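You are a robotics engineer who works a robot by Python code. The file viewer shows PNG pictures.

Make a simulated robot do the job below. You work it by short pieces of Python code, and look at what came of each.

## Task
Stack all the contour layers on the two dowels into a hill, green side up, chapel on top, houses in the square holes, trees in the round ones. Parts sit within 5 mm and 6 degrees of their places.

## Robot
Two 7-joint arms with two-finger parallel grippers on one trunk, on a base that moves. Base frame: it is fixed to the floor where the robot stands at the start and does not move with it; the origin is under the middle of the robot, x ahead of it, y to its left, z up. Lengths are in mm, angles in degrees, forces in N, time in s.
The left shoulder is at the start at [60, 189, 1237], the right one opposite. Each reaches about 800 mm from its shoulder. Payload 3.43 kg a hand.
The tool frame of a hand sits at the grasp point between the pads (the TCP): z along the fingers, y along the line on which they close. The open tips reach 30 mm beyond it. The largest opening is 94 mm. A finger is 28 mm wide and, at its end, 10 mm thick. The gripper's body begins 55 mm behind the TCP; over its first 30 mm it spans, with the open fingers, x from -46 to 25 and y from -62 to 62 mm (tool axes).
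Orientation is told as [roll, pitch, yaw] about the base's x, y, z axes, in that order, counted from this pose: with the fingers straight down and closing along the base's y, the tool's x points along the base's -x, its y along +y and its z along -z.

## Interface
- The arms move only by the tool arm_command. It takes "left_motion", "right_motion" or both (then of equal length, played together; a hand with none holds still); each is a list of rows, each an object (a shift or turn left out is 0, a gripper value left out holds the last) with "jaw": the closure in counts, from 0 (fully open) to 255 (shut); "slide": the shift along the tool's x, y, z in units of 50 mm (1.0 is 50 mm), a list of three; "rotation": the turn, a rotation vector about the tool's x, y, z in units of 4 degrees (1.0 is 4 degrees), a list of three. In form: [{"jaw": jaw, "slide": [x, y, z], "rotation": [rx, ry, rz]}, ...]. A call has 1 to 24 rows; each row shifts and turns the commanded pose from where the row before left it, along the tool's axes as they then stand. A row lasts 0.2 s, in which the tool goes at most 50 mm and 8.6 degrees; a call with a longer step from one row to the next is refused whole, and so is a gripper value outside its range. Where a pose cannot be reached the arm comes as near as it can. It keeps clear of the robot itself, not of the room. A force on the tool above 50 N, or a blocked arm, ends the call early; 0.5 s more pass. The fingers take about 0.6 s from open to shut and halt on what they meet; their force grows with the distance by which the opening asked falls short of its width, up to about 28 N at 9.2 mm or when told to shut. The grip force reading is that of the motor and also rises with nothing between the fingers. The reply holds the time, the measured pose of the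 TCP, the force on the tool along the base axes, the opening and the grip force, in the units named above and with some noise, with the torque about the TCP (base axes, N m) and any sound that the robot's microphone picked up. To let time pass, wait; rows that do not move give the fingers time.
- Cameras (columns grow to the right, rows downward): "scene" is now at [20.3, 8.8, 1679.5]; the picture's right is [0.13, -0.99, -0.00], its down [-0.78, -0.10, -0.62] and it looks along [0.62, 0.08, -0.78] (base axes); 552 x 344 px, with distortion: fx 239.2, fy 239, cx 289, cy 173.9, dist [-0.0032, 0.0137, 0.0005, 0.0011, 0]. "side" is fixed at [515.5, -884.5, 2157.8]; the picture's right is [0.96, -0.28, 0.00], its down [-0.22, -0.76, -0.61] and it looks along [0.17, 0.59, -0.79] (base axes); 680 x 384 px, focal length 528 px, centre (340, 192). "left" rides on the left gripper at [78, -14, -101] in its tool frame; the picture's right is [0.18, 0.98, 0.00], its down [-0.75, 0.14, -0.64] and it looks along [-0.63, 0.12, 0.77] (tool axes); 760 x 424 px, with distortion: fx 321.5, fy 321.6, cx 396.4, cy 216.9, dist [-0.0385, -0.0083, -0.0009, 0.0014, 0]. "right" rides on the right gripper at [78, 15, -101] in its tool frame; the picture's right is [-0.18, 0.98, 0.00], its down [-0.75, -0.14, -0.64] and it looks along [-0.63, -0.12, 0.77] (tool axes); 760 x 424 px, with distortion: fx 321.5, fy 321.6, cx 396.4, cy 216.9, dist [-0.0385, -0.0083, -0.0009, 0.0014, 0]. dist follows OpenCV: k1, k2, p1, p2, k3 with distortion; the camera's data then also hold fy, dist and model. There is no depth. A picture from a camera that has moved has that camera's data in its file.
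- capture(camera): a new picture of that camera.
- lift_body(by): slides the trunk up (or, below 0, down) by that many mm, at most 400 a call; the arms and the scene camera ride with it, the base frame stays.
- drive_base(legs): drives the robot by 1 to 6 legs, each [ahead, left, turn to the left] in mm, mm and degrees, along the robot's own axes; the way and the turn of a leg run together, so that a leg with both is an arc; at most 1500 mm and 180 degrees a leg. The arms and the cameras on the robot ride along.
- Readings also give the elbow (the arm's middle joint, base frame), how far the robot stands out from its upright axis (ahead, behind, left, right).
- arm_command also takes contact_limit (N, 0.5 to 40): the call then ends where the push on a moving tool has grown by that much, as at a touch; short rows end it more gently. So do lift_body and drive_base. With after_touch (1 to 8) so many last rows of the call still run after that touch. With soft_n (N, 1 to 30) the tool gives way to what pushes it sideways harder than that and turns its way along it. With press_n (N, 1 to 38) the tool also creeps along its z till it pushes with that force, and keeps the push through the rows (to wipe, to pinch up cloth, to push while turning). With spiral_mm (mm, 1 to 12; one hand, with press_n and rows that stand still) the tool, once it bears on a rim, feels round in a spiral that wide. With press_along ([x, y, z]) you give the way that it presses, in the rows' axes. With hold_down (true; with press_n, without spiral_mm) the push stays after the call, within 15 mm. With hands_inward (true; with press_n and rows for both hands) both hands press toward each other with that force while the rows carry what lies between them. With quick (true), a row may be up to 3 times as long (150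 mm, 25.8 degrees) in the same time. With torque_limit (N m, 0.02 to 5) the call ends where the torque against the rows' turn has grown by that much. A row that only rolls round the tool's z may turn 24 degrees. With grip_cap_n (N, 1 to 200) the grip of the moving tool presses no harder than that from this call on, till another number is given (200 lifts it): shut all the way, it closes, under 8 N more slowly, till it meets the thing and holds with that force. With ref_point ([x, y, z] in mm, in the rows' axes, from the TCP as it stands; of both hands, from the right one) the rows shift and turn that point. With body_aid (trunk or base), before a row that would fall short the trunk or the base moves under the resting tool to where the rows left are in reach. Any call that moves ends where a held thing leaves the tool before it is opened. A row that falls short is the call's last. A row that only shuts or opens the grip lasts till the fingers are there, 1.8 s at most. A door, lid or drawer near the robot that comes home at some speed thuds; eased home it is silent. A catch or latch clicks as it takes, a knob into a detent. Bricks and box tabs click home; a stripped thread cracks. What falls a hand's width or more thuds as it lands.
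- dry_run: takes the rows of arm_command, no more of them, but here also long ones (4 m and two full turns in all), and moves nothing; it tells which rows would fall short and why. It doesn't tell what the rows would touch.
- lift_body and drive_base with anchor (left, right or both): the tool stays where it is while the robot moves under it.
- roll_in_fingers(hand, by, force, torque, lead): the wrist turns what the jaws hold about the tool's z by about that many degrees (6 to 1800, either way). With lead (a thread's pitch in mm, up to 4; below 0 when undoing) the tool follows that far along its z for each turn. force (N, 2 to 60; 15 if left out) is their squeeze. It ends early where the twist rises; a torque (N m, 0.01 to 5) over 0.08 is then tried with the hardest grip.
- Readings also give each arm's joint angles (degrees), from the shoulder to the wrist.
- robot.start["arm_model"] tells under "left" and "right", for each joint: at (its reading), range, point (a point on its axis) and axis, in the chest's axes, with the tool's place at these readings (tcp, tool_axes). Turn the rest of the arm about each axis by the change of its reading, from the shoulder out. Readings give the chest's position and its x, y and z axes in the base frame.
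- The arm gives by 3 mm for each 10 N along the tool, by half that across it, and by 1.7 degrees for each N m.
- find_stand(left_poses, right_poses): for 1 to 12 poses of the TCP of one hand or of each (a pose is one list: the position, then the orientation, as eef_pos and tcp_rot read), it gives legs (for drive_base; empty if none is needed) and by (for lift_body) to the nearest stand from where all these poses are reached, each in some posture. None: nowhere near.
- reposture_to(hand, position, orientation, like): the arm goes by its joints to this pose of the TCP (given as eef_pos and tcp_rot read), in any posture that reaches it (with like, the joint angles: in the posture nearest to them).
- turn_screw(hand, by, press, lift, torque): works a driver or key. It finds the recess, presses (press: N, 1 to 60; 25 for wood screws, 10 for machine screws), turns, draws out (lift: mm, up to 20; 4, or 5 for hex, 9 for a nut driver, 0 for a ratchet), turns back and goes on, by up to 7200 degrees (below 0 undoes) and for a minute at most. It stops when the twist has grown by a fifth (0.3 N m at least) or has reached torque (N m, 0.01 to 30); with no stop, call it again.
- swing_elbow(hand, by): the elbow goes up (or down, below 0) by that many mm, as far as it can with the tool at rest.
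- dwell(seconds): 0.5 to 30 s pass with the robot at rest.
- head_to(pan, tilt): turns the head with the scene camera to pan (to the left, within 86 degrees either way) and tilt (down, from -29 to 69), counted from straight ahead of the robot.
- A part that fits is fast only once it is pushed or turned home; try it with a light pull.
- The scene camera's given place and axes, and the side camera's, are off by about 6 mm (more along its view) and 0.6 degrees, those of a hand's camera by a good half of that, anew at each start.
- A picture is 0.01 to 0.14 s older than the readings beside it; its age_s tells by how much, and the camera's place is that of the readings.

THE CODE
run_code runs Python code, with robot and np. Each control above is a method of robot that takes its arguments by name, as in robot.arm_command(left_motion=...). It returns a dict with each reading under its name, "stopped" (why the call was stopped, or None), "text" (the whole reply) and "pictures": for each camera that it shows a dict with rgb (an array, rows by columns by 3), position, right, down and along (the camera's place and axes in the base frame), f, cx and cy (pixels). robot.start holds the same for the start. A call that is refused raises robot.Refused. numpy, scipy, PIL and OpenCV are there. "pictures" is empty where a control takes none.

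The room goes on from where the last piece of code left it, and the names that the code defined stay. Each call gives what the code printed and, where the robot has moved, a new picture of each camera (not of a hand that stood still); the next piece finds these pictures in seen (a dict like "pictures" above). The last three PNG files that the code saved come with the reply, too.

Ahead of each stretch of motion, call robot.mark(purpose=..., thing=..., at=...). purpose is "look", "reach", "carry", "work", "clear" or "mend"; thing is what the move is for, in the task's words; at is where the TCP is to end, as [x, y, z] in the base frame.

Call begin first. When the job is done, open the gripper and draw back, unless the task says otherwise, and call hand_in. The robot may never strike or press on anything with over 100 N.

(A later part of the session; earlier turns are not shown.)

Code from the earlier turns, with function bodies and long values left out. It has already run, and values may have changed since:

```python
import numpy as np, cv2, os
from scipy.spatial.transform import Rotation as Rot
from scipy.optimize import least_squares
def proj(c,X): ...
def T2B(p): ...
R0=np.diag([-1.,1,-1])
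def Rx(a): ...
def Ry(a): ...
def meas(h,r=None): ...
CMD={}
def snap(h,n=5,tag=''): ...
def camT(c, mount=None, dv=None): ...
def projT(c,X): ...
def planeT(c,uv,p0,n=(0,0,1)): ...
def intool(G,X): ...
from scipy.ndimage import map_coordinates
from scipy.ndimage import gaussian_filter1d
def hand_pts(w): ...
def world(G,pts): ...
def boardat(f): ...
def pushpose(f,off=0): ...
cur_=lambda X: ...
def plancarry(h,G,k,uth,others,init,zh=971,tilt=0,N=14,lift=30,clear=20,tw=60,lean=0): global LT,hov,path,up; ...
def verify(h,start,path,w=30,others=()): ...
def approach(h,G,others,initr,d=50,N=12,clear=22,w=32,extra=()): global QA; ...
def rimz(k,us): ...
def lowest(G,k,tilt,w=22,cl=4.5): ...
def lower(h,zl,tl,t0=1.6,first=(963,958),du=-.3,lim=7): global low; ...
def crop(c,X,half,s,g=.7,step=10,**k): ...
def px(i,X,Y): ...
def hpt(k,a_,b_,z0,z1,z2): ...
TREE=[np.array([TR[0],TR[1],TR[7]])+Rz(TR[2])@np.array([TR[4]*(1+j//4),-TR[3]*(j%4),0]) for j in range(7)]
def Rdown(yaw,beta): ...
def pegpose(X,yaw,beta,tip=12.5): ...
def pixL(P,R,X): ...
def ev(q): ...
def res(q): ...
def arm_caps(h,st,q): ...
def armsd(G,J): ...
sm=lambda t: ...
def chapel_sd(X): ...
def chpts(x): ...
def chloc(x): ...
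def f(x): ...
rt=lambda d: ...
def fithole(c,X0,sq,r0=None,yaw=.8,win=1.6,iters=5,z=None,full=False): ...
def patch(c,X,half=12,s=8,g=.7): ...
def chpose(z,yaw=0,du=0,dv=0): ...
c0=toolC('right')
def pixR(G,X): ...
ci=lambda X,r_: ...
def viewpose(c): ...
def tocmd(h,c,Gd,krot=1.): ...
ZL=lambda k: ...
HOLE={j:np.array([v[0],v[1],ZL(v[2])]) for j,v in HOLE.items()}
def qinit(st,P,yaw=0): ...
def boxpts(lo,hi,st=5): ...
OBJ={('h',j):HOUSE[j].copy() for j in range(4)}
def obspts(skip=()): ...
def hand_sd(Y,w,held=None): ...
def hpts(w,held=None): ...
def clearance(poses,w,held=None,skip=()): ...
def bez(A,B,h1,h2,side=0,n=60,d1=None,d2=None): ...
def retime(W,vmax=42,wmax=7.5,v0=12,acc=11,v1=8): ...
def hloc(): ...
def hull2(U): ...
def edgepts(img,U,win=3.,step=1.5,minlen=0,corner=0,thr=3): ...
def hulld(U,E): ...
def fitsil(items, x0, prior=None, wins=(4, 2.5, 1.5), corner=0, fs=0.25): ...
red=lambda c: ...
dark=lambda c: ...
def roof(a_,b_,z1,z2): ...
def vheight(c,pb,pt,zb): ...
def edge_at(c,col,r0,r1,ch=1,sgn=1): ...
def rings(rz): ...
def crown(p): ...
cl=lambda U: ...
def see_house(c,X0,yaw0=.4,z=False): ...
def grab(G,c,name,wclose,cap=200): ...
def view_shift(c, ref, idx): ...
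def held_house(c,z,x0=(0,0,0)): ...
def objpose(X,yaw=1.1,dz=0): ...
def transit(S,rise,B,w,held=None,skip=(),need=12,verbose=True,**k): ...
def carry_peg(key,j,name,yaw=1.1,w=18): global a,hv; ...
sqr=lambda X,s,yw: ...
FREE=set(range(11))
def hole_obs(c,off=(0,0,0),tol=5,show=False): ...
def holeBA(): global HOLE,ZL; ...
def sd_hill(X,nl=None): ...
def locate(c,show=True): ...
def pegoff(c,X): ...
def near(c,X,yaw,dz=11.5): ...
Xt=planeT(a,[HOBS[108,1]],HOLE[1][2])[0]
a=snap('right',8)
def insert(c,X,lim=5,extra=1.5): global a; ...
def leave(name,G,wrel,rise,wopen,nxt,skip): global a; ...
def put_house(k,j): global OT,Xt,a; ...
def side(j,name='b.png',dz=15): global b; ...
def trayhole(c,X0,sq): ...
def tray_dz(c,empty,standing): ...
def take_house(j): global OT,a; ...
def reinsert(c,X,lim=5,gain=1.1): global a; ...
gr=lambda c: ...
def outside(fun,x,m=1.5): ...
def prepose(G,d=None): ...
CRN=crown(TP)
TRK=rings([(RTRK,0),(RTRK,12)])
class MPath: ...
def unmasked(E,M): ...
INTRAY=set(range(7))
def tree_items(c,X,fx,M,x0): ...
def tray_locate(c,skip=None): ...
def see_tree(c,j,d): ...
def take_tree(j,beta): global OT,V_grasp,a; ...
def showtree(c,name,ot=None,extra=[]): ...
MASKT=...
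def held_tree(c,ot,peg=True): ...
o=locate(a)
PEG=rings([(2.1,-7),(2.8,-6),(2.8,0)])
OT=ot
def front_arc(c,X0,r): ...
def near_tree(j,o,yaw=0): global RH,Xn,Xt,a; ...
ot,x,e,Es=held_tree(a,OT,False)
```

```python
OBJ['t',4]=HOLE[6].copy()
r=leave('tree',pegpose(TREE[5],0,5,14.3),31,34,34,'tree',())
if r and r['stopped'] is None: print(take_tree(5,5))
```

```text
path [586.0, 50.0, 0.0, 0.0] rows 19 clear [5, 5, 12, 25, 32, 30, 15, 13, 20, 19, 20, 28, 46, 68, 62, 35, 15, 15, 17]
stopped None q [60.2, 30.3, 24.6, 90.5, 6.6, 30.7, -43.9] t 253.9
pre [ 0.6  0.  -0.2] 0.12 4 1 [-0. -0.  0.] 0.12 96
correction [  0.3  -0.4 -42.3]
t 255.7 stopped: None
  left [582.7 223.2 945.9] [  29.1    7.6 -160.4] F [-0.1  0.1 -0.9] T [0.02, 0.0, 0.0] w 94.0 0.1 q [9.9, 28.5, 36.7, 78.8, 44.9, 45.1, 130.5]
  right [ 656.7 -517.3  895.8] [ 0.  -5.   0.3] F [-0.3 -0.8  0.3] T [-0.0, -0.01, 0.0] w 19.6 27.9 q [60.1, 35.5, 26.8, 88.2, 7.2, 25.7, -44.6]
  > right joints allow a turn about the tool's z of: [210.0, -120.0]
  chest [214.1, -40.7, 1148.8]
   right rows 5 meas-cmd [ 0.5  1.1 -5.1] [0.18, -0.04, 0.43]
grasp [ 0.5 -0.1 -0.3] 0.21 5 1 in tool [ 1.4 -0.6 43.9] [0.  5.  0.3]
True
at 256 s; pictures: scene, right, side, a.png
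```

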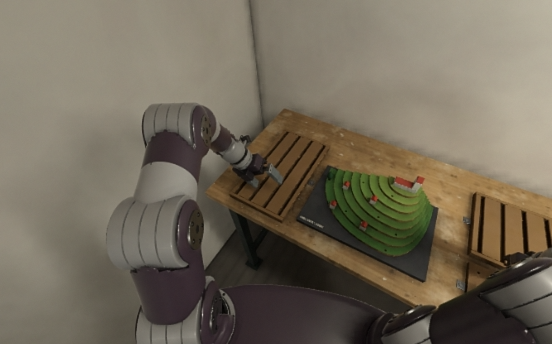

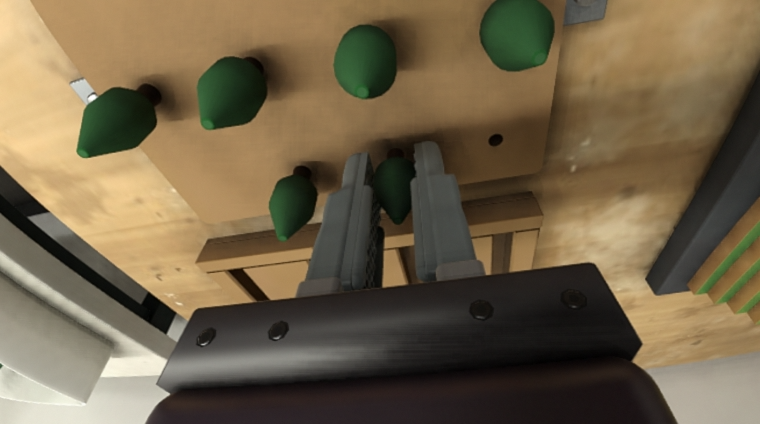

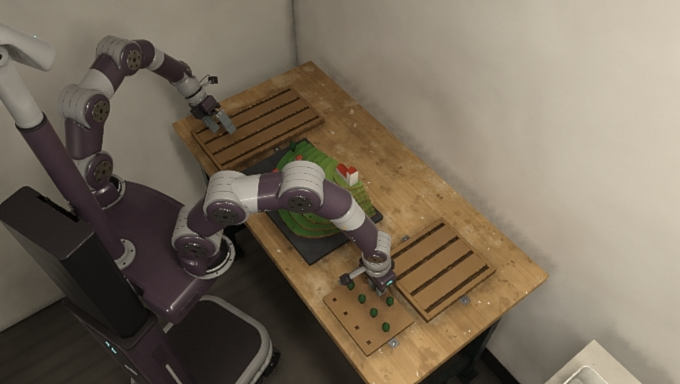

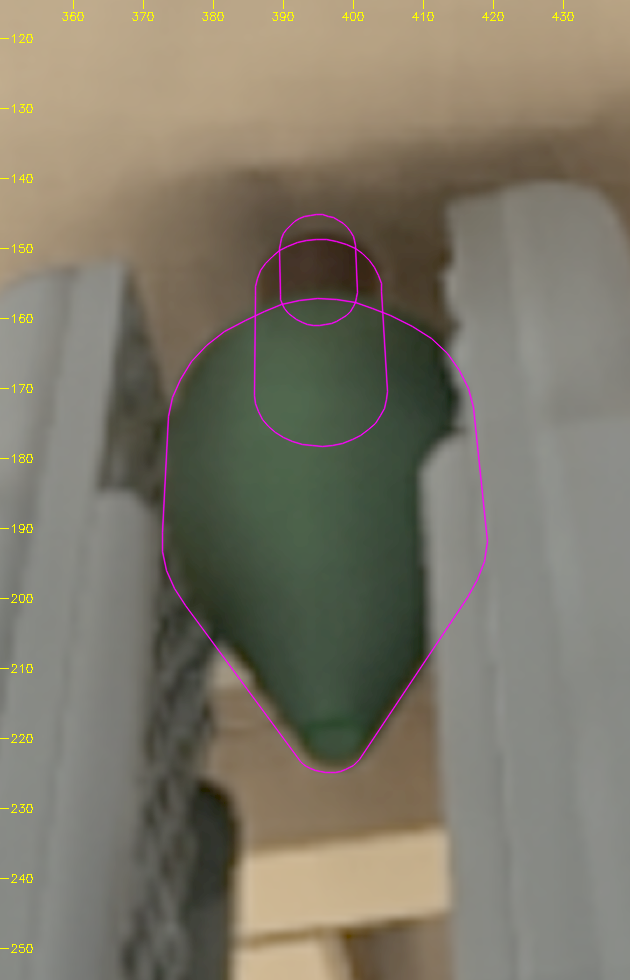

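```python
def put_tree(t,j,beta,yaw=0):
    global a,OT,Xn
    P,R=meas('right');CMD['right']=(CMD['right'][0]+(P-CMD['right'][0])*[.3,.3,.8],CMD['right'][1])
    OT=(np.array([OT[0][0],-.3,OT[0][2]]),Ry(np.degrees(np.arctan2(OT[1][0,2],-OT[1][2,2]))*(1 if (Ry(6)@R0)[0,2]>0 else -1))@R0);print('model',OT[0].round(1),OT[1][:,2].round(3))
    INTRAY.discard(t);r=carry_peg(('t',t),j,'tree',yaw=yaw,w=21)
    if r is None or r['stopped']: return False
    o=locate(a);ot,x,e,Es=held_tree(a,OT);print('held',ot[0].round(2),x.round(2),e,[len(E) for E in Es])
    if j not in o or e>.2 or np.abs(x).max()>1.6: showtree(a,'a.png',ot);return False
    OT=ot;e=near_tree(j,o,yaw);off=pegoff(a,Xn)[0]
    if e>.15 or np.linalg.norm(off[:2])>2.2 or not 9<off[2]<14.5: return False
    return finish_tree(t,j)
def finish_tree(t,j):
    z0=meas('right')[0][2];h=pegoff(a,Xn)[0][2];r=insert(a,Xn,lim=4.5);showtree(a,'b.png');ok=pegoff(a,Xn)[0][2]<1.8
    if ok: OBJ['t',t]=HOLE[j].copy()
    return ok
print((Ry(5)@R0)[:,2],OT[1][:,2])
print(put_tree(5,5,5))
```

```text
[-0.1  0.  -1. ] [-0.1 -0.  -1. ]
model [ 1.4 -0.3 43.9] [-0.1  0.  -1. ]
path [476.0, 20.0, 25.0, 0.0] rows 17 clear [-9, -1, 12, 25, 35, 45, 53, 61, 39, 20, 12, 13, 13, 17, 21, 22, 20]
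t 260.2 stopped: None
  left [583.1 224.7 945.6] [  29.1    7.6 -160.4] F [-0.4 -1.3 -0.3] T [0.0, 0.01, 0.01] w 94.0 0.0 q [9.9, 28.3, 36.8, 79.0, 45.0, 45.0, 130.4]
  right [762.1 -70.  990.5] [ 0.2 -5.   0.1] F [-0.  -0.4 -1.2] T [-0.04, 0.0, 0.0] w 19.6 27.8 q [-1.7, 36.3, 16.5, 77.5, -2.5, 45.0, 25.4]
  > right joints allow a turn about the tool's z of: [140.0, -190.0]
  chest [213.7, -38.7, 1148.1]
   right rows 17 meas-cmd [1.1 0.9 3.5] [0.2, 0.02, 0.12]
  view 146 holes [4, 5] spots 7 [-0.44, 0.38, 0.7, -0.03, 0.14, -0.05] rms 0.78
held [ 1.7 -0.1 43.9] [ 0.3  0.2 -0.1 -0. ] 0.07 [42, 11, 10]
hole [763.3 -71.3 909.1] r 3.26 arc bias [0. 0. 0.] (array([-0.3,  0.9, 37.4]), array([0.2, 0.2, 0.1]))
correction [  0.1  -0.7 -25.6]
t 261.2 stopped: None
  left [583.  224.7 945.6] [  29.1    7.6 -160.4] F [ 0.3  0.2 -0.4] T [0.04, 0.01, -0.01] w 94.0 0.0 q [9.9, 28.3, 36.8, 79.0, 45.0, 45.0, 130.4]
  right [760.7 -71.6 964. ] [ 0.2 -5.   0.1] F [-0.4  0.6  0. ] T [0.01, -0.0, 0.01] w 19.6 27.7 q [-1.7, 38.4, 18.0, 77.3, -2.7, 41.7, 25.6]
  > right joints allow a turn about the tool's z of: [140.0, -190.0]
  chest [213.7, -38.6, 1148.1]
   right rows 3 meas-cmd [-0.4 -0.   2.6] [0.37, 0.13, 0.19]
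  view 147 holes [4] spots 2 [0.16, 0.04, -0.13, -0.02, 0.04, 0.03] rms 0.33
by map [-0.6  0.1 11.4] by arc (array([-0.5,  0.4, 11.4]), array([0.3, 0.1, 0.2])) 0.03
stopped: stopped in row 4 (right hand): sank 11.5 of 11.38 F [-0.2  0.2  0.4] w 19.6 []
  view 148 holes [4] spots 1 [0.27, 0.44, 0.12, -0.01, 0.01, 0.02] rms 0.16
(array([ 0.6,  0.1, -0.3]), array([0.2, 0.1, 0.2]))
True
at 263 s; pictures: scene, right, side, a.png, b.png
```

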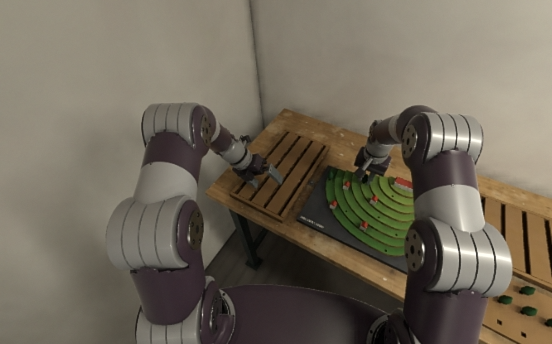

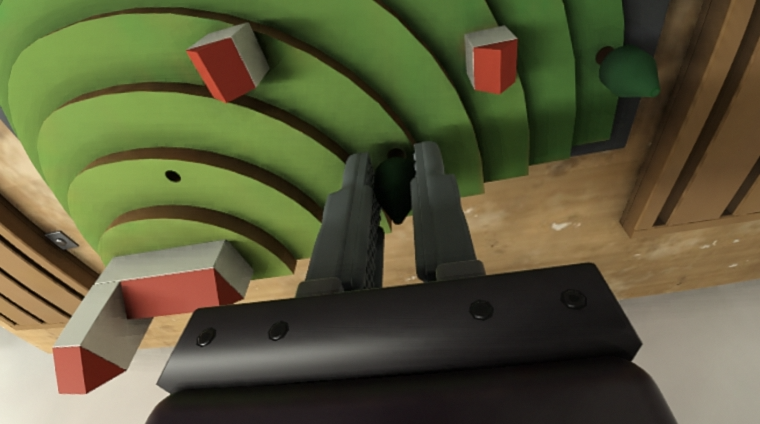

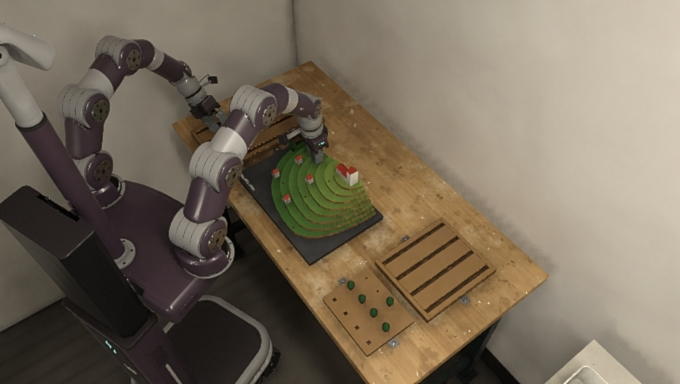

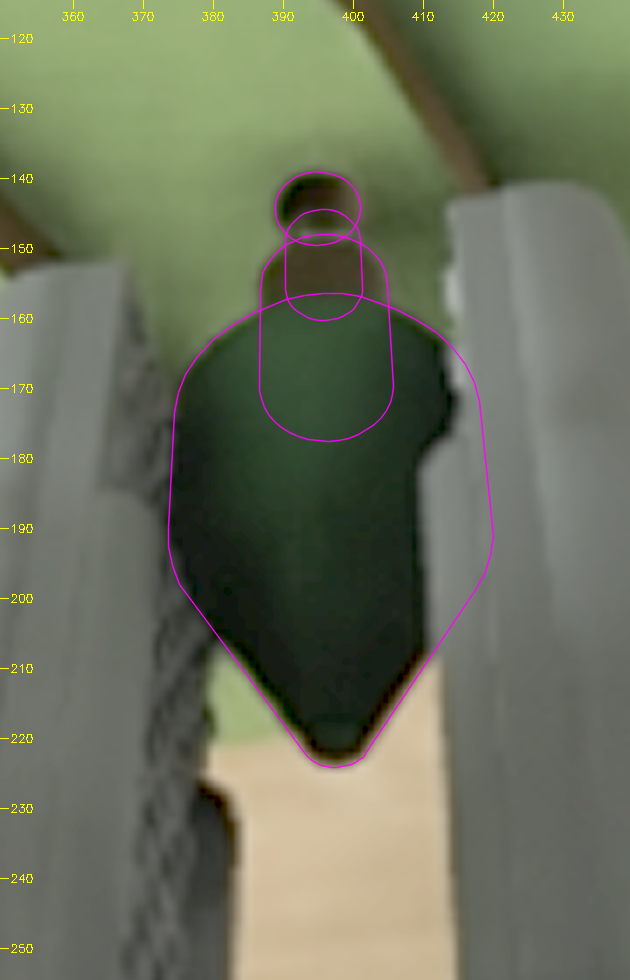

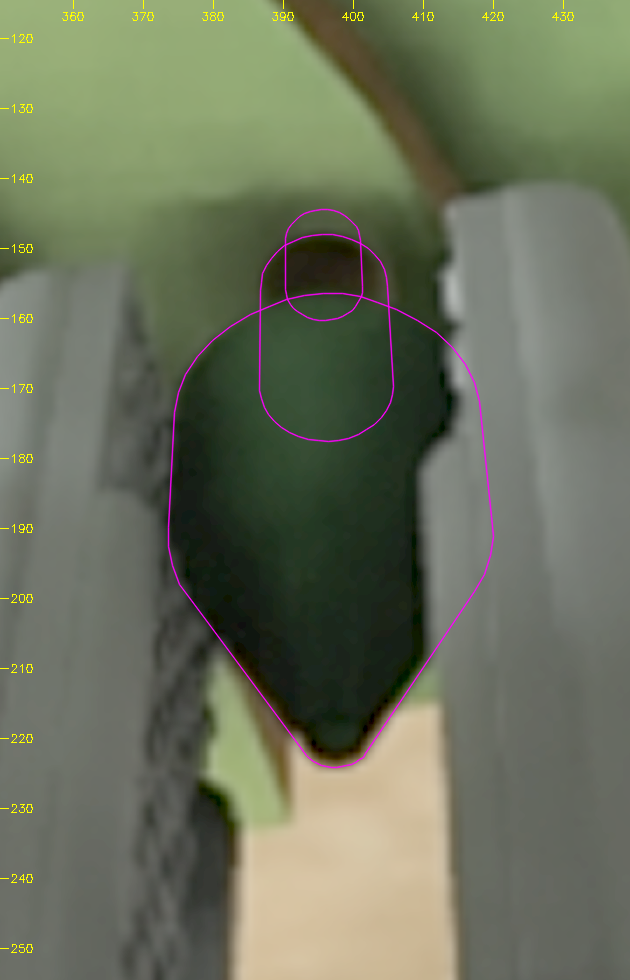

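```python
transit.__defaults__=(None,(),16,True);PRE=50
r=leave('tree',pegpose(TREE[6],0,0,14.3),31,35,34,'tree',());side(5)
if r and r['stopped'] is None: print(take_tree(6,0))
```

```text
path [528.0, 50.0, 0.0, 0.0] rows 17 clear [5, 5, 12, 25, 32, 23, 27, 36, 53, 72, 91, 82, 72, 42, 22, 20, 21]
stopped None q [63.7, 37.4, 20.4, 79.4, 0.2, 42.6, -41.8] t 267.7
pre [0.4 0.7 0.1] 0.11 2 2 [-0.1  0.   0. ] 0.13 84
correction [  2.    0.6 -51. ]
t 270.3 stopped: None
  left [583.2 224.8 946.4] [  29.1    7.6 -160.4] F [-0.  -0.6 -0.3] T [-0.01, -0.01, 0.01] w 94.0 0.1 q [9.9, 28.5, 36.7, 78.8, 44.9, 45.1, 130.5]
  right [ 659.6 -567.3  896.7] [-0.   0.1  0.1] F [-1.7 -0.5  1. ] T [-0.04, 0.09, 0.04] w 19.7 28.6 q [63.2, 43.7, 22.2, 76.4, -0.2, 37.7, -40.8]
  > right joints allow a turn about the tool's z of: [210.0, -130.0]
  chest [213.6, -40.3, 1147.2]
   right rows 5 meas-cmd [-1.3  0.   0.4] [0.05, -0.02, 0.15]
grasp [ 0.6 -0.7  0.3] 0.17 2 2 in tool [ 0.9 -0.8 43.4] [-0.  -0.2  0. ]
True
at 270 s; pictures: scene, right, side, b.png, a.png
```

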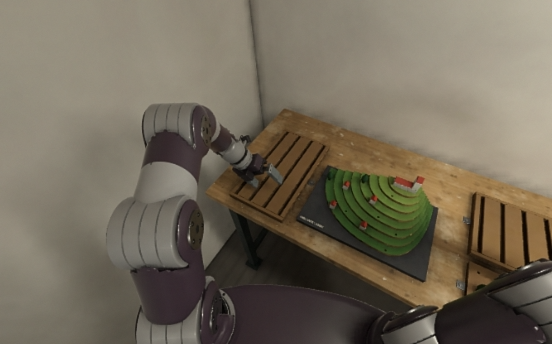

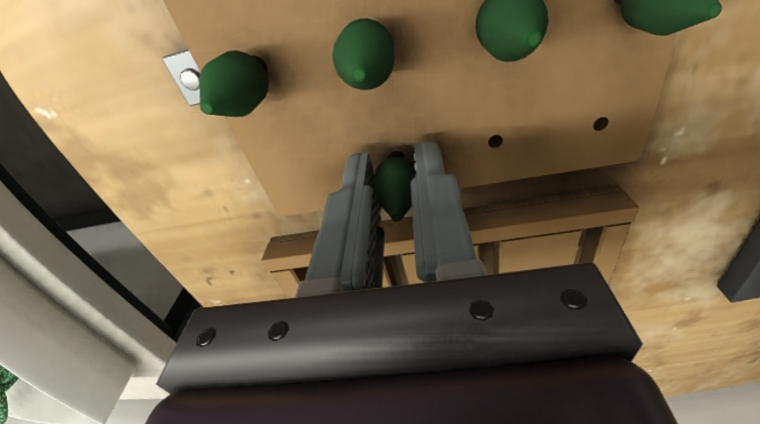

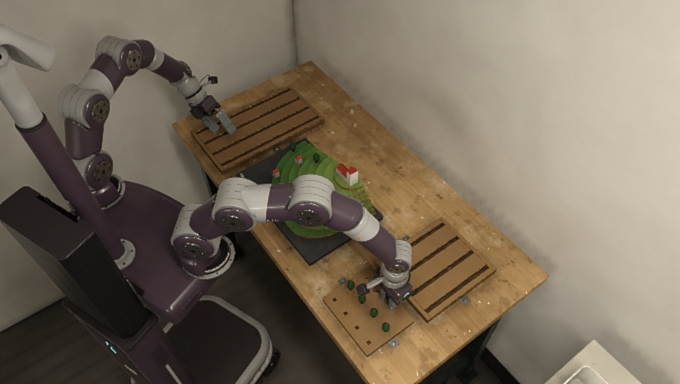

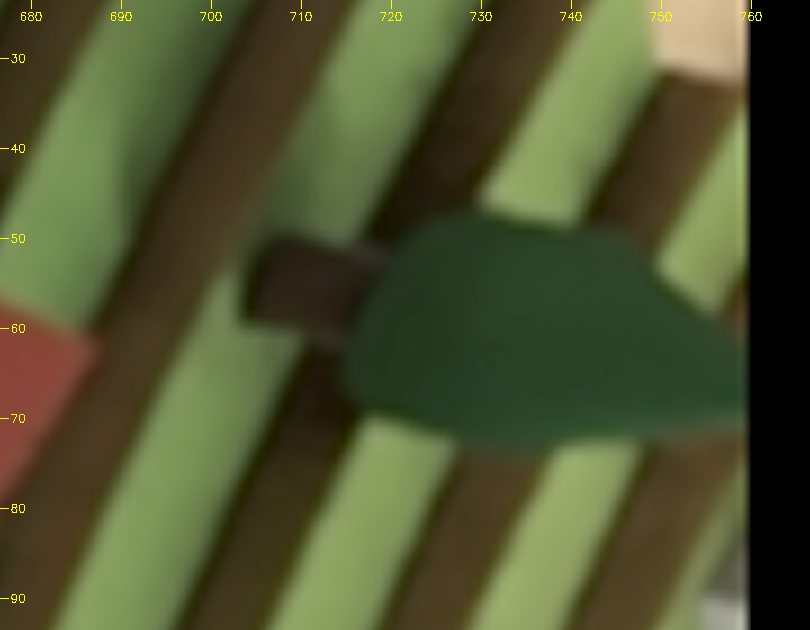

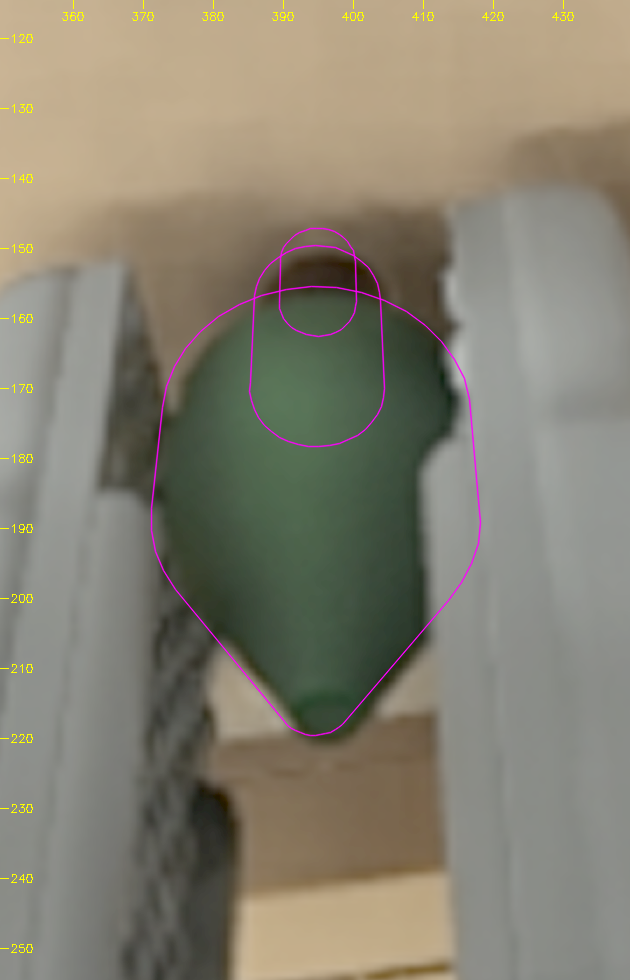

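```python
print(put_tree(6,4,0))
```

```text
model [ 0.9 -0.3 43.4] [ 0.  0. -1.]
path [416.0, 8.0, 0.0, 0.0] rows 16 clear [-9, -1, 11, 21, 31, 40, 47, 52, 71, 56, 35, 21, 19, 19, 18, 18]
t 274.6 stopped: None
  left [584.1 224.  946.4] [  29.1    7.6 -160.4] F [ 0.7  0.1 -1.1] T [-0.01, 0.01, -0.02] w 94.0 0.0 q [9.9, 28.3, 36.8, 79.0, 45.0, 45.0, 130.4]
  right [ 739.7 -171.5 1006.1] [0.  0.  0.1] F [-0.6  0.1  0.3] T [0.02, 0.0, -0.02] w 19.7 28.0 q [10.1, 27.5, 20.0, 85.2, 0.0, 47.3, 12.1]
  > right joints allow a turn about the tool's z of: [160.0, -180.0]
  chest [212.5, -40.2, 1149.0]
   right rows 16 meas-cmd [-1.6 -0.  -0.4] [0.0, -0.17, 0.1]
  view 152 holes [4] spots 9 [0.64, 1.0, 0.51, -0.06, 0.06, -0.06] rms 0.37
held [ 0.2 -0.1 43.4] [-0.7  0.1 -0.1  0.1] 0.06 [41, 8, 8]
hole [ 740.3 -171.8  929.1] r 3.3 arc bias [-0.  0.  0.] (array([-0.5,  0.5, 33.6]), array([ 0.,  0., -0.]))
correction [  0.5  -0.4 -21.8]
t 275.5 stopped: None
  left [584.1 224.  946.4] [  29.1    7.6 -160.4] F [-0.  -0.1  0.4] T [0.0, 0.0, 0.01] w 94.0 0.0 q [9.9, 28.3, 36.8, 79.0, 45.0, 45.0, 130.4]
  right [ 741.4 -171.3  985.1] [0.  0.  0.1] F [0.7 0.4 0.7] T [0.0, 0.03, -0.04] w 19.7 28.5 q [10.1, 29.5, 21.2, 84.9, 0.0, 44.5, 12.0]
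  > right joints allow a turn about the tool's z of: [160.0, -180.0]
  chest [212.5, -40.1, 1149.0]
   right rows 3 meas-cmd [-0.5  0.6  0.4] [0.03, -0.15, 0.09]
  view 153 holes [] spots 8 [-0.53, -0.24, -0.16, -0.06, 0.06, -0.08] rms 0.44
by map [ 0.1  0.  12.5] by arc (array([ 0.4,  0. , 12.5]), array([0. , 0.1, 0. ])) 0.05
stopped: stopped in row 4 (right hand): sank 12.2 of 12.51 F [ 0.1 -0.   0. ] w 19.7 []
  view 154 holes [] spots 9 [0.03, 0.87, -0.1, -0.01, 0.03, -0.02] rms 0.38
(array([ 0.4, -1. ,  0. ]), array([0.1, 0. , 0. ]))
True
at 277 s; pictures: scene, right, side, a.png, b.png
```

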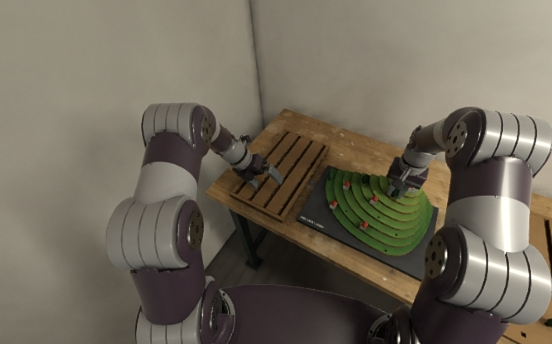

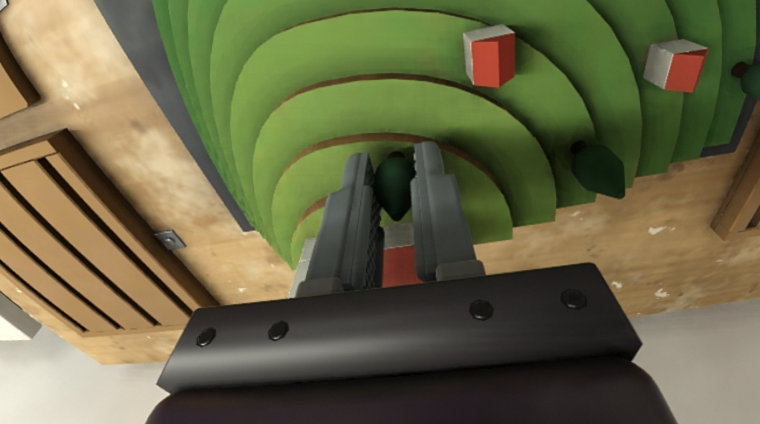

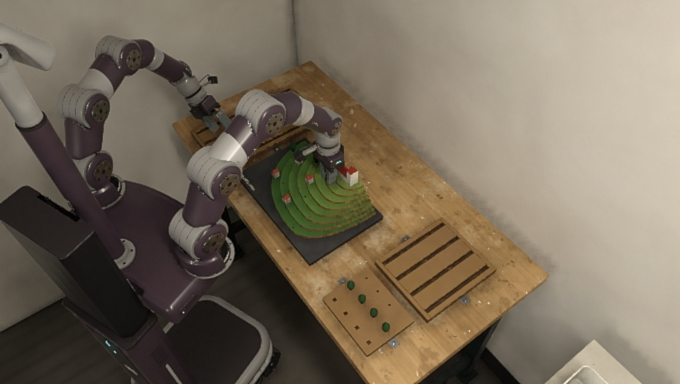

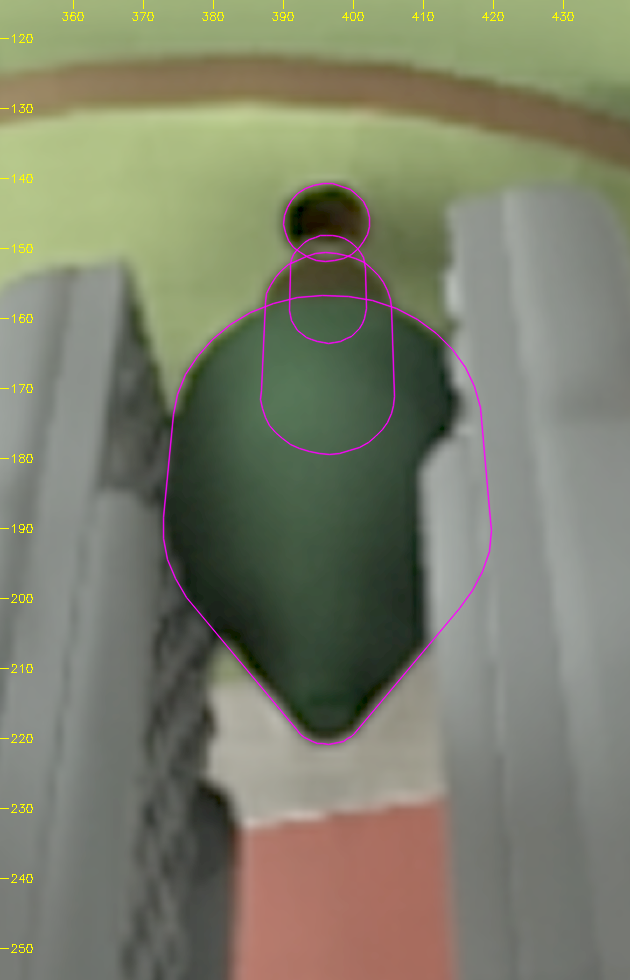

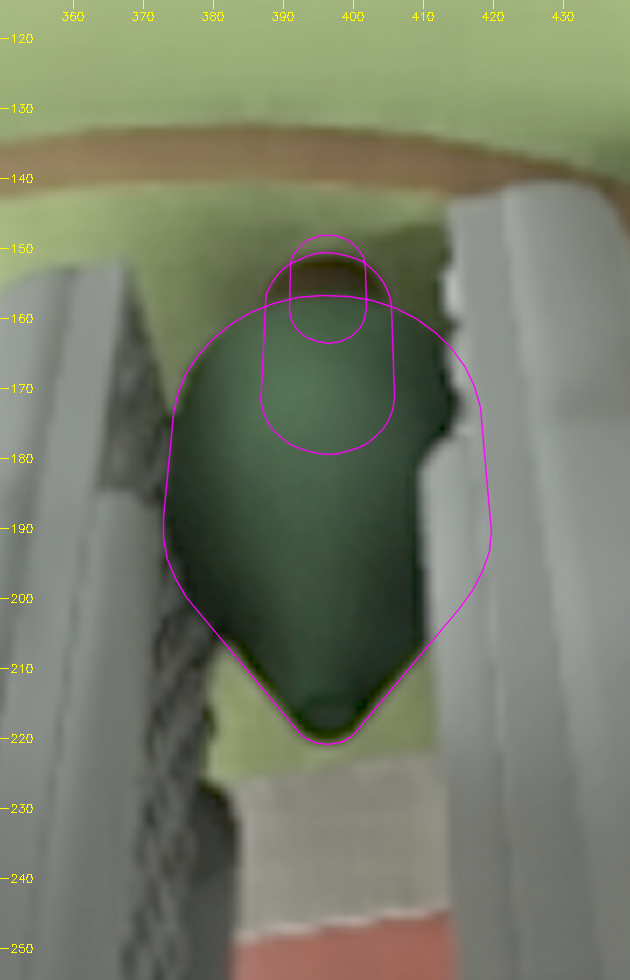

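```python
r=leave('tree',pegpose(TREE[0],0,0,14.3),31,35,34,'tree',());side(4)
if r and r['stopped'] is None: print(take_tree(0,0))
```

```text
path [348.0, 35.0, 0.0, 0.0] rows 13 clear [4, 4, 11, 20, 38, 63, 74, 86, 79, 44, 26, 22, 22]
stopped None q [57.4, 18.7, 31.1, 101.6, 0.1, 28.6, -35.3] t 281.4
pre [ 0.8 -0.8 -0.9] 0.12 3 5 [-0.1  0.1  0. ] 0.11 85
correction [  1.5  -0.3 -50.1]
t 283.0 stopped: None
  left [584.3 223.4 946.5] [  29.1    7.6 -160.4] F [ 0.7 -0.1  0.7] T [0.01, -0.05, 0.01] w 94.0 0.0 q [9.9, 28.5, 36.7, 78.8, 44.9, 45.1, 130.6]
  right [ 604.  -466.3  896.9] [-0.2  0.2 -0.1] F [ 0.4 -1.4 -0.4] T [-0.01, 0.01, -0.05] w 19.9 27.6 q [56.9, 25.4, 34.4, 98.6, -0.6, 21.7, -34.1]
  > right joints allow a turn about the tool's z of: [200.0, -130.0]
  chest [214.1, -40.6, 1147.8]
   right rows 5 meas-cmd [-0.9  2.2 -0.3] [-0.1, 0.23, -0.08]
grasp [ 0.  -0.1  0.1] 0.12 3 5 in tool [ 0.2 -1.6 43.8] [-0.2 -0.2 -0.1]
True
at 283 s; pictures: scene, right, side, b.png, a.png
```

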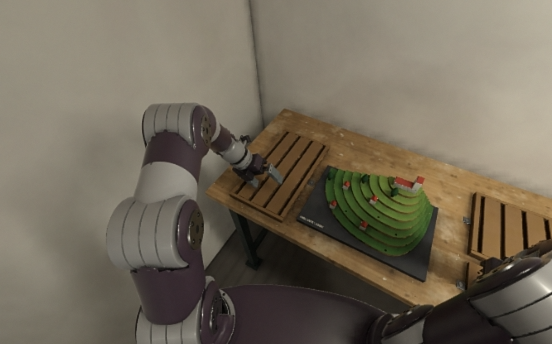

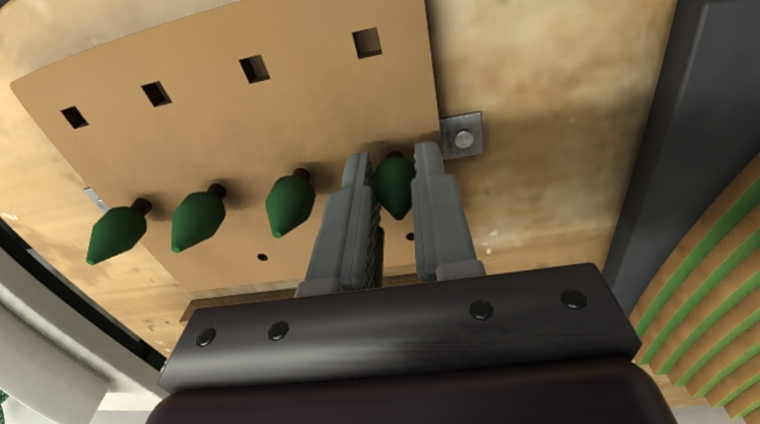

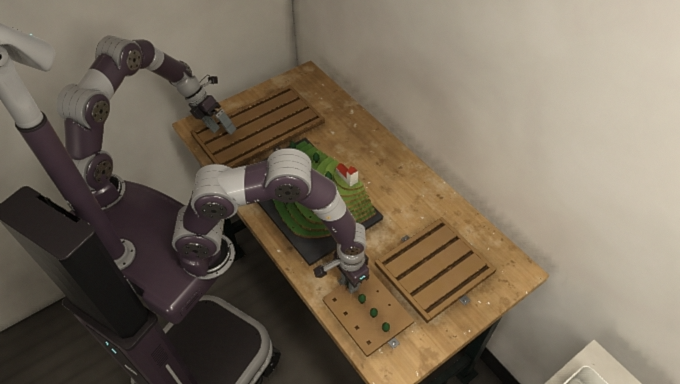

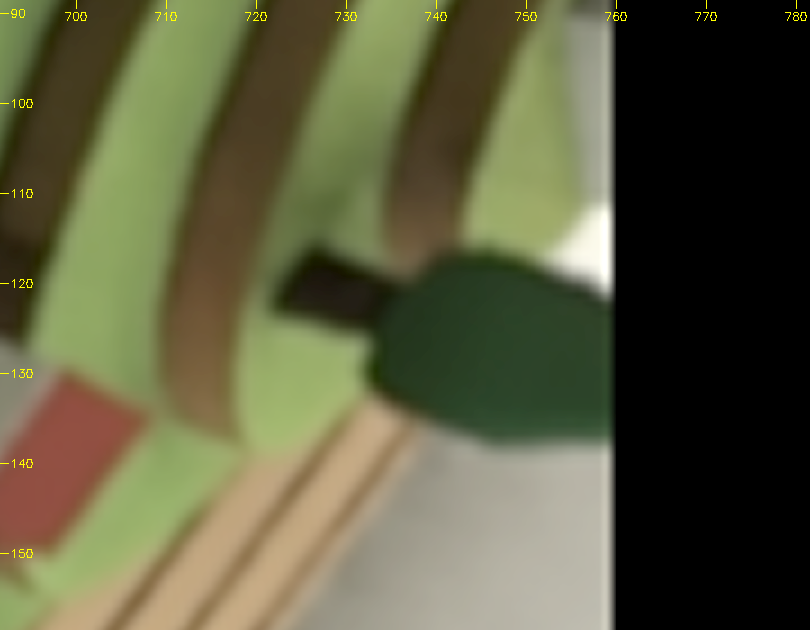

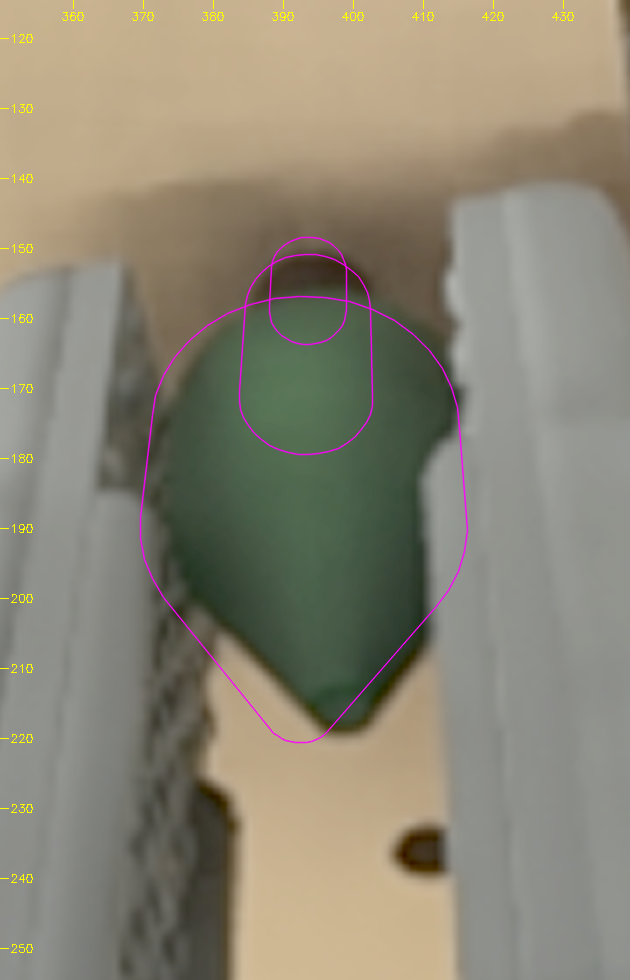

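```python
print(put_tree(0,8,0))
```

```text
model [ 0.2 -0.3 43.7] [ 0.  0. -1.]
path [428.0, 8.0, 45.0, 0.0] rows 16 clear [-9, -1, 11, 20, 31, 42, 40, 37, 31, 31, 31, 23, 23, 31, 22, 16]
t 287.3 stopped: None
  left [583.9 224.4 946.3] [  29.1    7.6 -160.4] F [ 0.7 -0.1 -0.4] T [-0.02, 0.03, -0.02] w 94.0 0.1 q [9.9, 28.4, 36.7, 78.9, 45.0, 45.0, 130.5]
  right [644.9 -58.4 956.8] [-0.2  0.2 -0.1] F [0.4 0.1 0.1] T [0.0, 0.04, 0.02] w 19.6 27.8 q [-9.5, 23.5, 27.7, 94.4, -0.1, 34.6, 31.8]
  > right joints allow a turn about the tool's z of: [140.0, -200.0]
  chest [212.4, -38.5, 1148.1]
   right rows 16 meas-cmd [ 0.4  0.6 -0. ] [-0.2, -0.04, -0.1]
  view 158 holes [7, 8, 9, 10] spots 4 [0.37, 1.29, -0.14, -0.07, -0.02, -0.03] rms 0.56
held [ 0.  -0.9 43.8] [-0.1 -0.6  1.9  0.2] 0.11 [42, 7, 8]
False
at 287 s; pictures: scene, right, side, a.png
```

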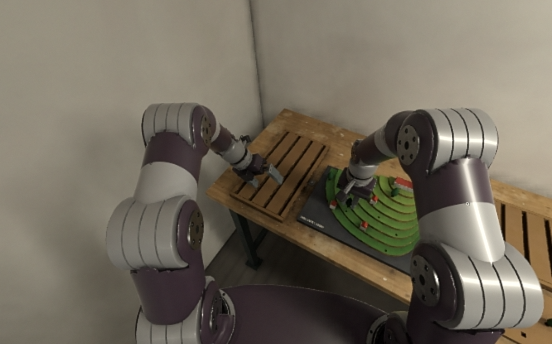

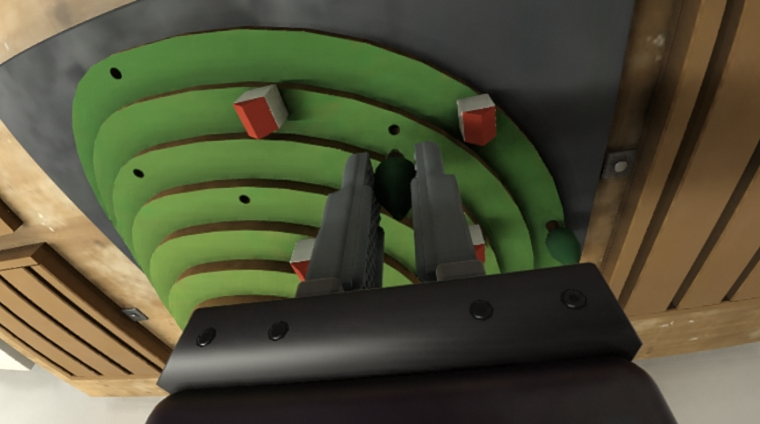

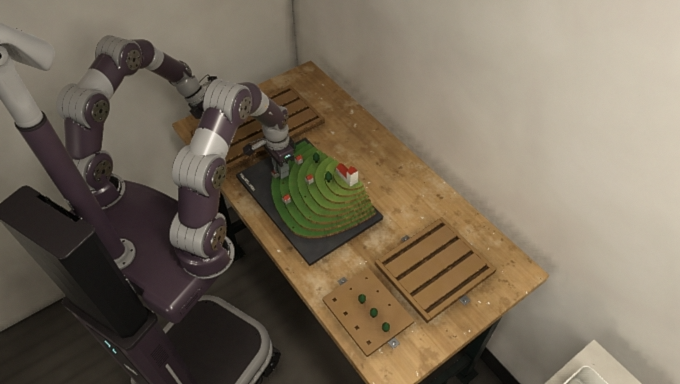

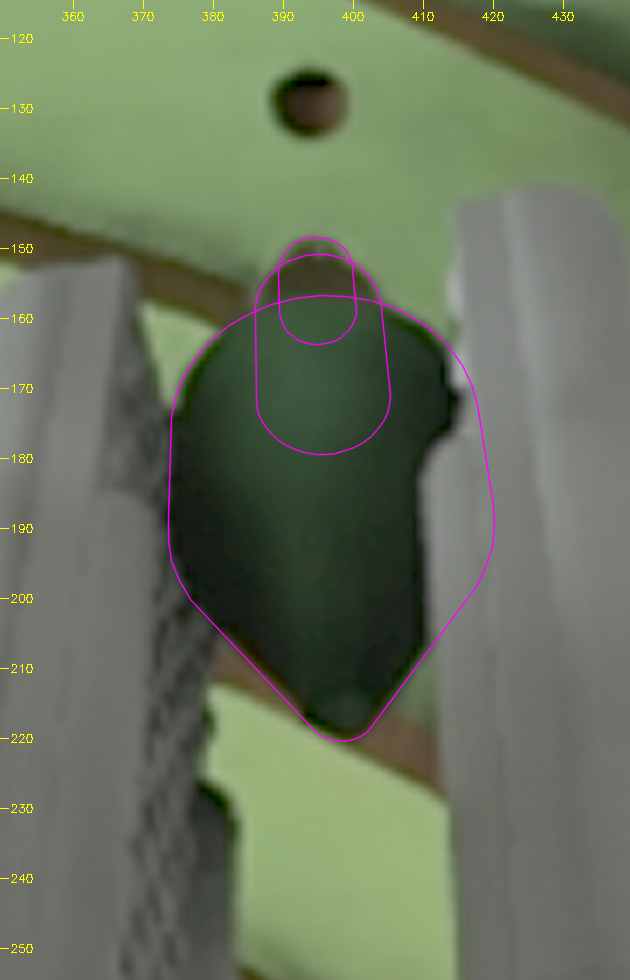

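```python
ot,x,e,Es=held_tree(a,OT);OT=ot;o=hole_obs(a,tol=4.5)
print('clearance at seat',clearance([objpose(HOLE[8],0)],31))
e=near_tree(8,o);off=pegoff(a,Xn)[0]
if e<=.15 and np.linalg.norm(off[:2])<2.2 and 9<off[2]<14.5: print(finish_tree(0,8))
```

```text
clearance at seat [[  2.9  15.3 342.1]]
hole [644.2 -59.3 879.1] r 3.3 arc bias [-0.   0.1  0. ] (array([ 0.6,  0.5, 33.8]), array([-2.1,  0.2, -0.1]))
correction [ -0.8  -2.4 -22. ]
t 288.3 stopped: None
  left [584.  224.5 946.3] [  29.1    7.6 -160.4] F [-0.5  0.2  1.3] T [-0.02, 0.01, -0.02] w 94.0 0.1 q [9.9, 28.4, 36.7, 79.0, 45.0, 45.0, 130.5]
  right [644.5 -59.6 934.7] [ 1.5  0.  -0.1] F [-0.5  0.5 -1.1] T [0.02, 0.0, 0.0] w 19.6 28.2 q [-8.6, 25.0, 29.7, 94.5, 2.5, 29.9, 28.7]
  > right joints allow a turn about the tool's z of: [140.0, -200.0]
  chest [212.4, -38.4, 1148.1]
   right rows 3 meas-cmd [ 0.8  1.8 -0.2] [0.02, -0.08, -0.16]
  view 159 holes [7, 9, 10] spots 3 [0.33, 0.67, -0.11, -0.04, -0.02, -0.02] rms 0.35
by map [ 0.7  0.  11.6] by arc (array([ 0.8, -0.1, 11.6]), array([-0.5, -0.1, -0.1])) 0.06
stopped:  sank 11.6 of 11.57 F [ 1.3 -0.5  1.1] w 19.6 []
  view 160 holes [7, 9, 10] spots 2 [0.22, 1.32, -0.05, -0.03, -0.0, 0.01] rms 0.41
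(array([-0.1, -0.5, -0.2]), array([-0.3, -0.2, -0.1]))
True
at 290 s; pictures: scene, right, side, a.png, b.png
```

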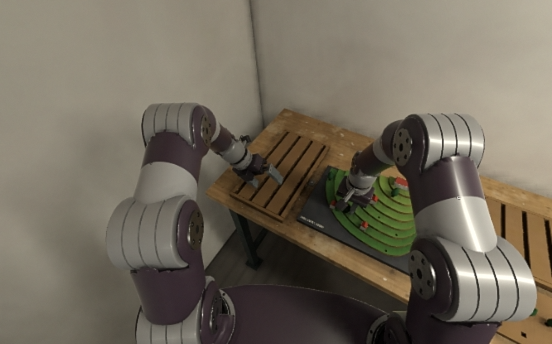

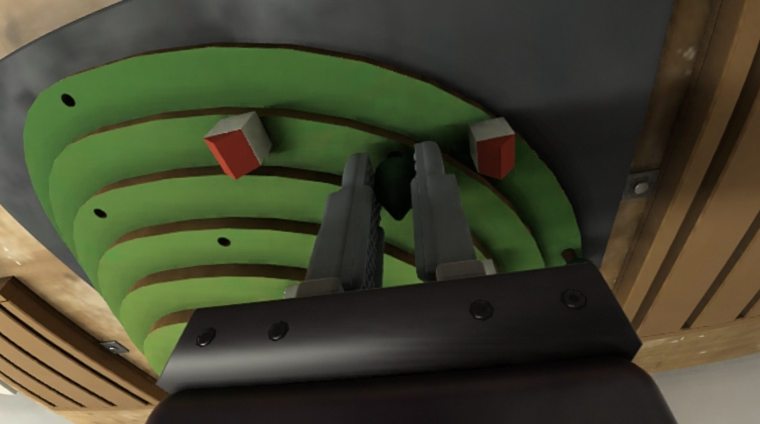

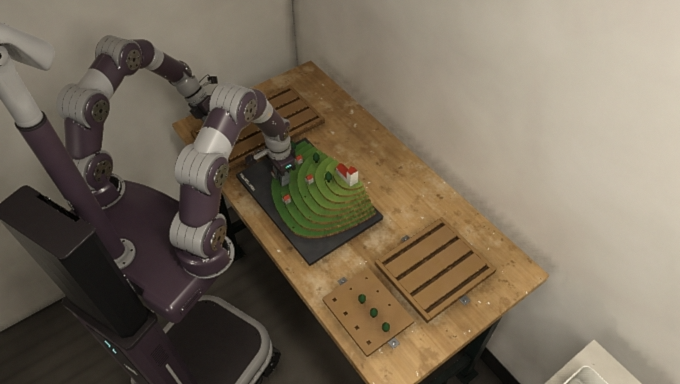

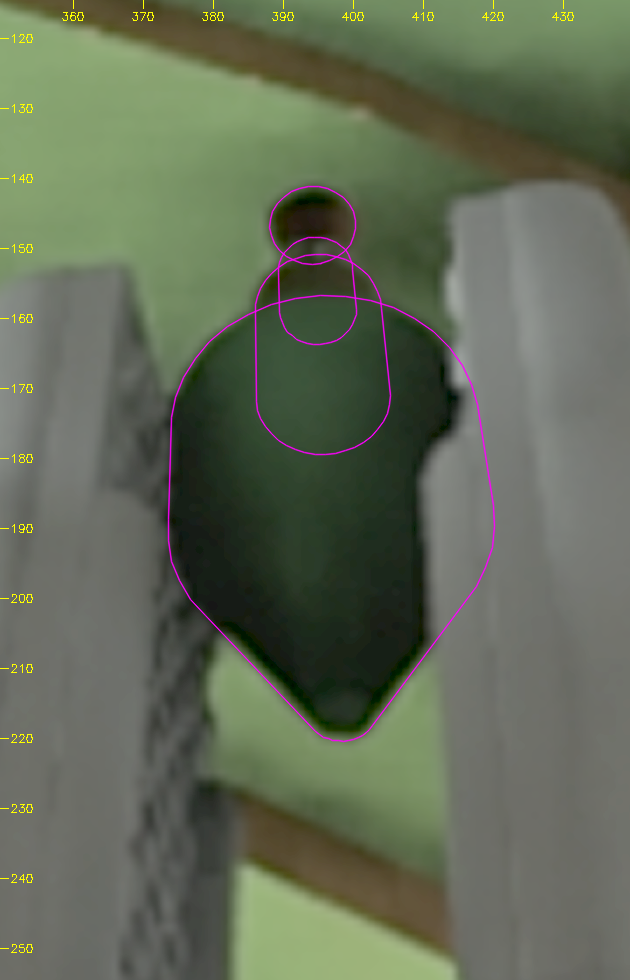

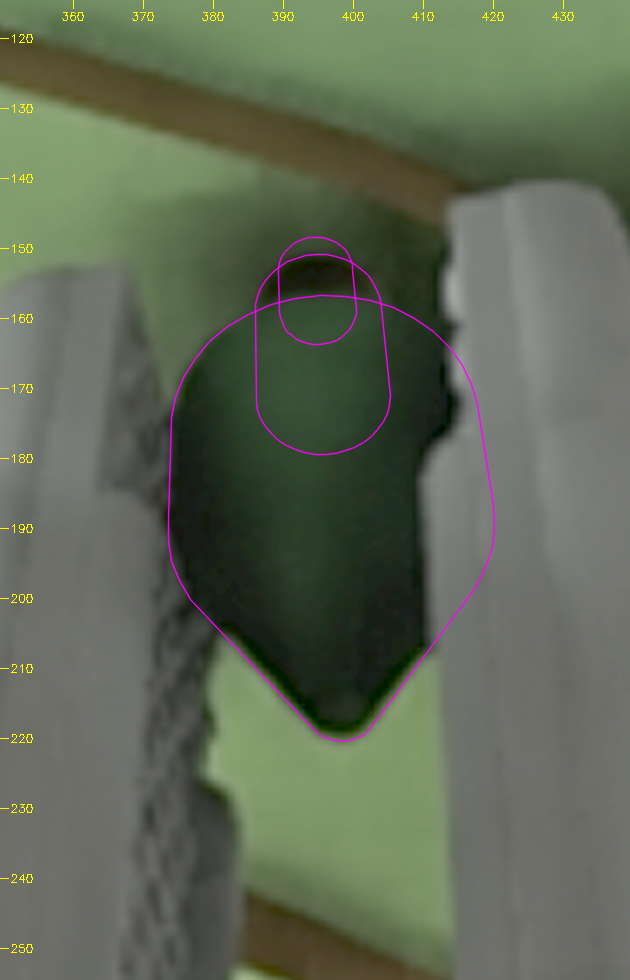

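```python
def take_tree(j,beta):
    global a,OT,V_grasp
    d,e,n1,n2=tray_locate(a,j);X,e2,n_=see_tree(a,j,d);print('pre',d.round(1),e,n1,n2,(X-TREE[j]-d).round(2),e2,n_)
    if e2>.25 or np.linalg.norm(X-TREE[j])>5: return False
    r=grab(pegpose(X+[0,-.4,0],0,beta,14.4),a,'tree',29);a=snap('right',8);V_grasp=a
    d2,e,n1,n2=tray_locate(a,j);G=viewpose(a);OT=(intool(G,X-d+d2),G[1].T@np.eye(3));print('grasp',d2.round(1),e,n1,n2,'in tool',OT[0].round(2),np.round(Rot.from_matrix(OT[1]@R0).as_rotvec(degrees=True),1))
    showtree(a,'a.png');return 18.5<r['right_grip_width']<21.5
r=leave('tree',pegpose(TREE[1],0,0,14.3),31,35,34,'tree',());side(8)
if r and r['stopped'] is None: print(take_tree(1,0))
```

```text
path [477.0, 50.0, 0.0, 0.0] rows 16 clear [3, 4, 11, 25, 47, 52, 60, 58, 61, 72, 80, 75, 40, 20, 19, 21]
stopped None q [63.3, 23.1, 29.6, 94.7, -0.3, 32.5, -40.5] t 294.2
pre [ 0.  -0.7 -0. ] 0.14 2 4 [-0.1  0.   0. ] 0.11 84
correction [  1.2  -1.1 -49.9]
t 296.1 stopped: None
  left [583.4 224.2 946. ] [  29.1    7.6 -160.4] F [ 0.7 -0.1  0.1] T [-0.02, 0.01, 0.01] w 94.0 0.1 q [9.9, 28.5, 36.7, 78.8, 44.9, 45.1, 130.6]
  right [ 602.6 -517.5  898.3] [ 0.3 -0.   0.2] F [-0.5 -0.5 -0.5] T [0.01, -0.04, 0.01] w 19.6 28.4 q [63.4, 29.6, 32.2, 91.6, 0.5, 26.7, -41.8]
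  > right joints allow a turn about the tool's z of: [210.0, -130.0]
  chest [215.2, -41.1, 1147.7]
   right rows 5 meas-cmd [-2.3  1.8  0.9] [0.18, 0.1, -0.05]
grasp [-0.7 -0.3  0.1] 0.16 2 4 in tool [ 0.2 -0.2 45.1] [ 0.3 -0.   0.2]
True
at 296 s; pictures: scene, right, side, b.png, a.png
```

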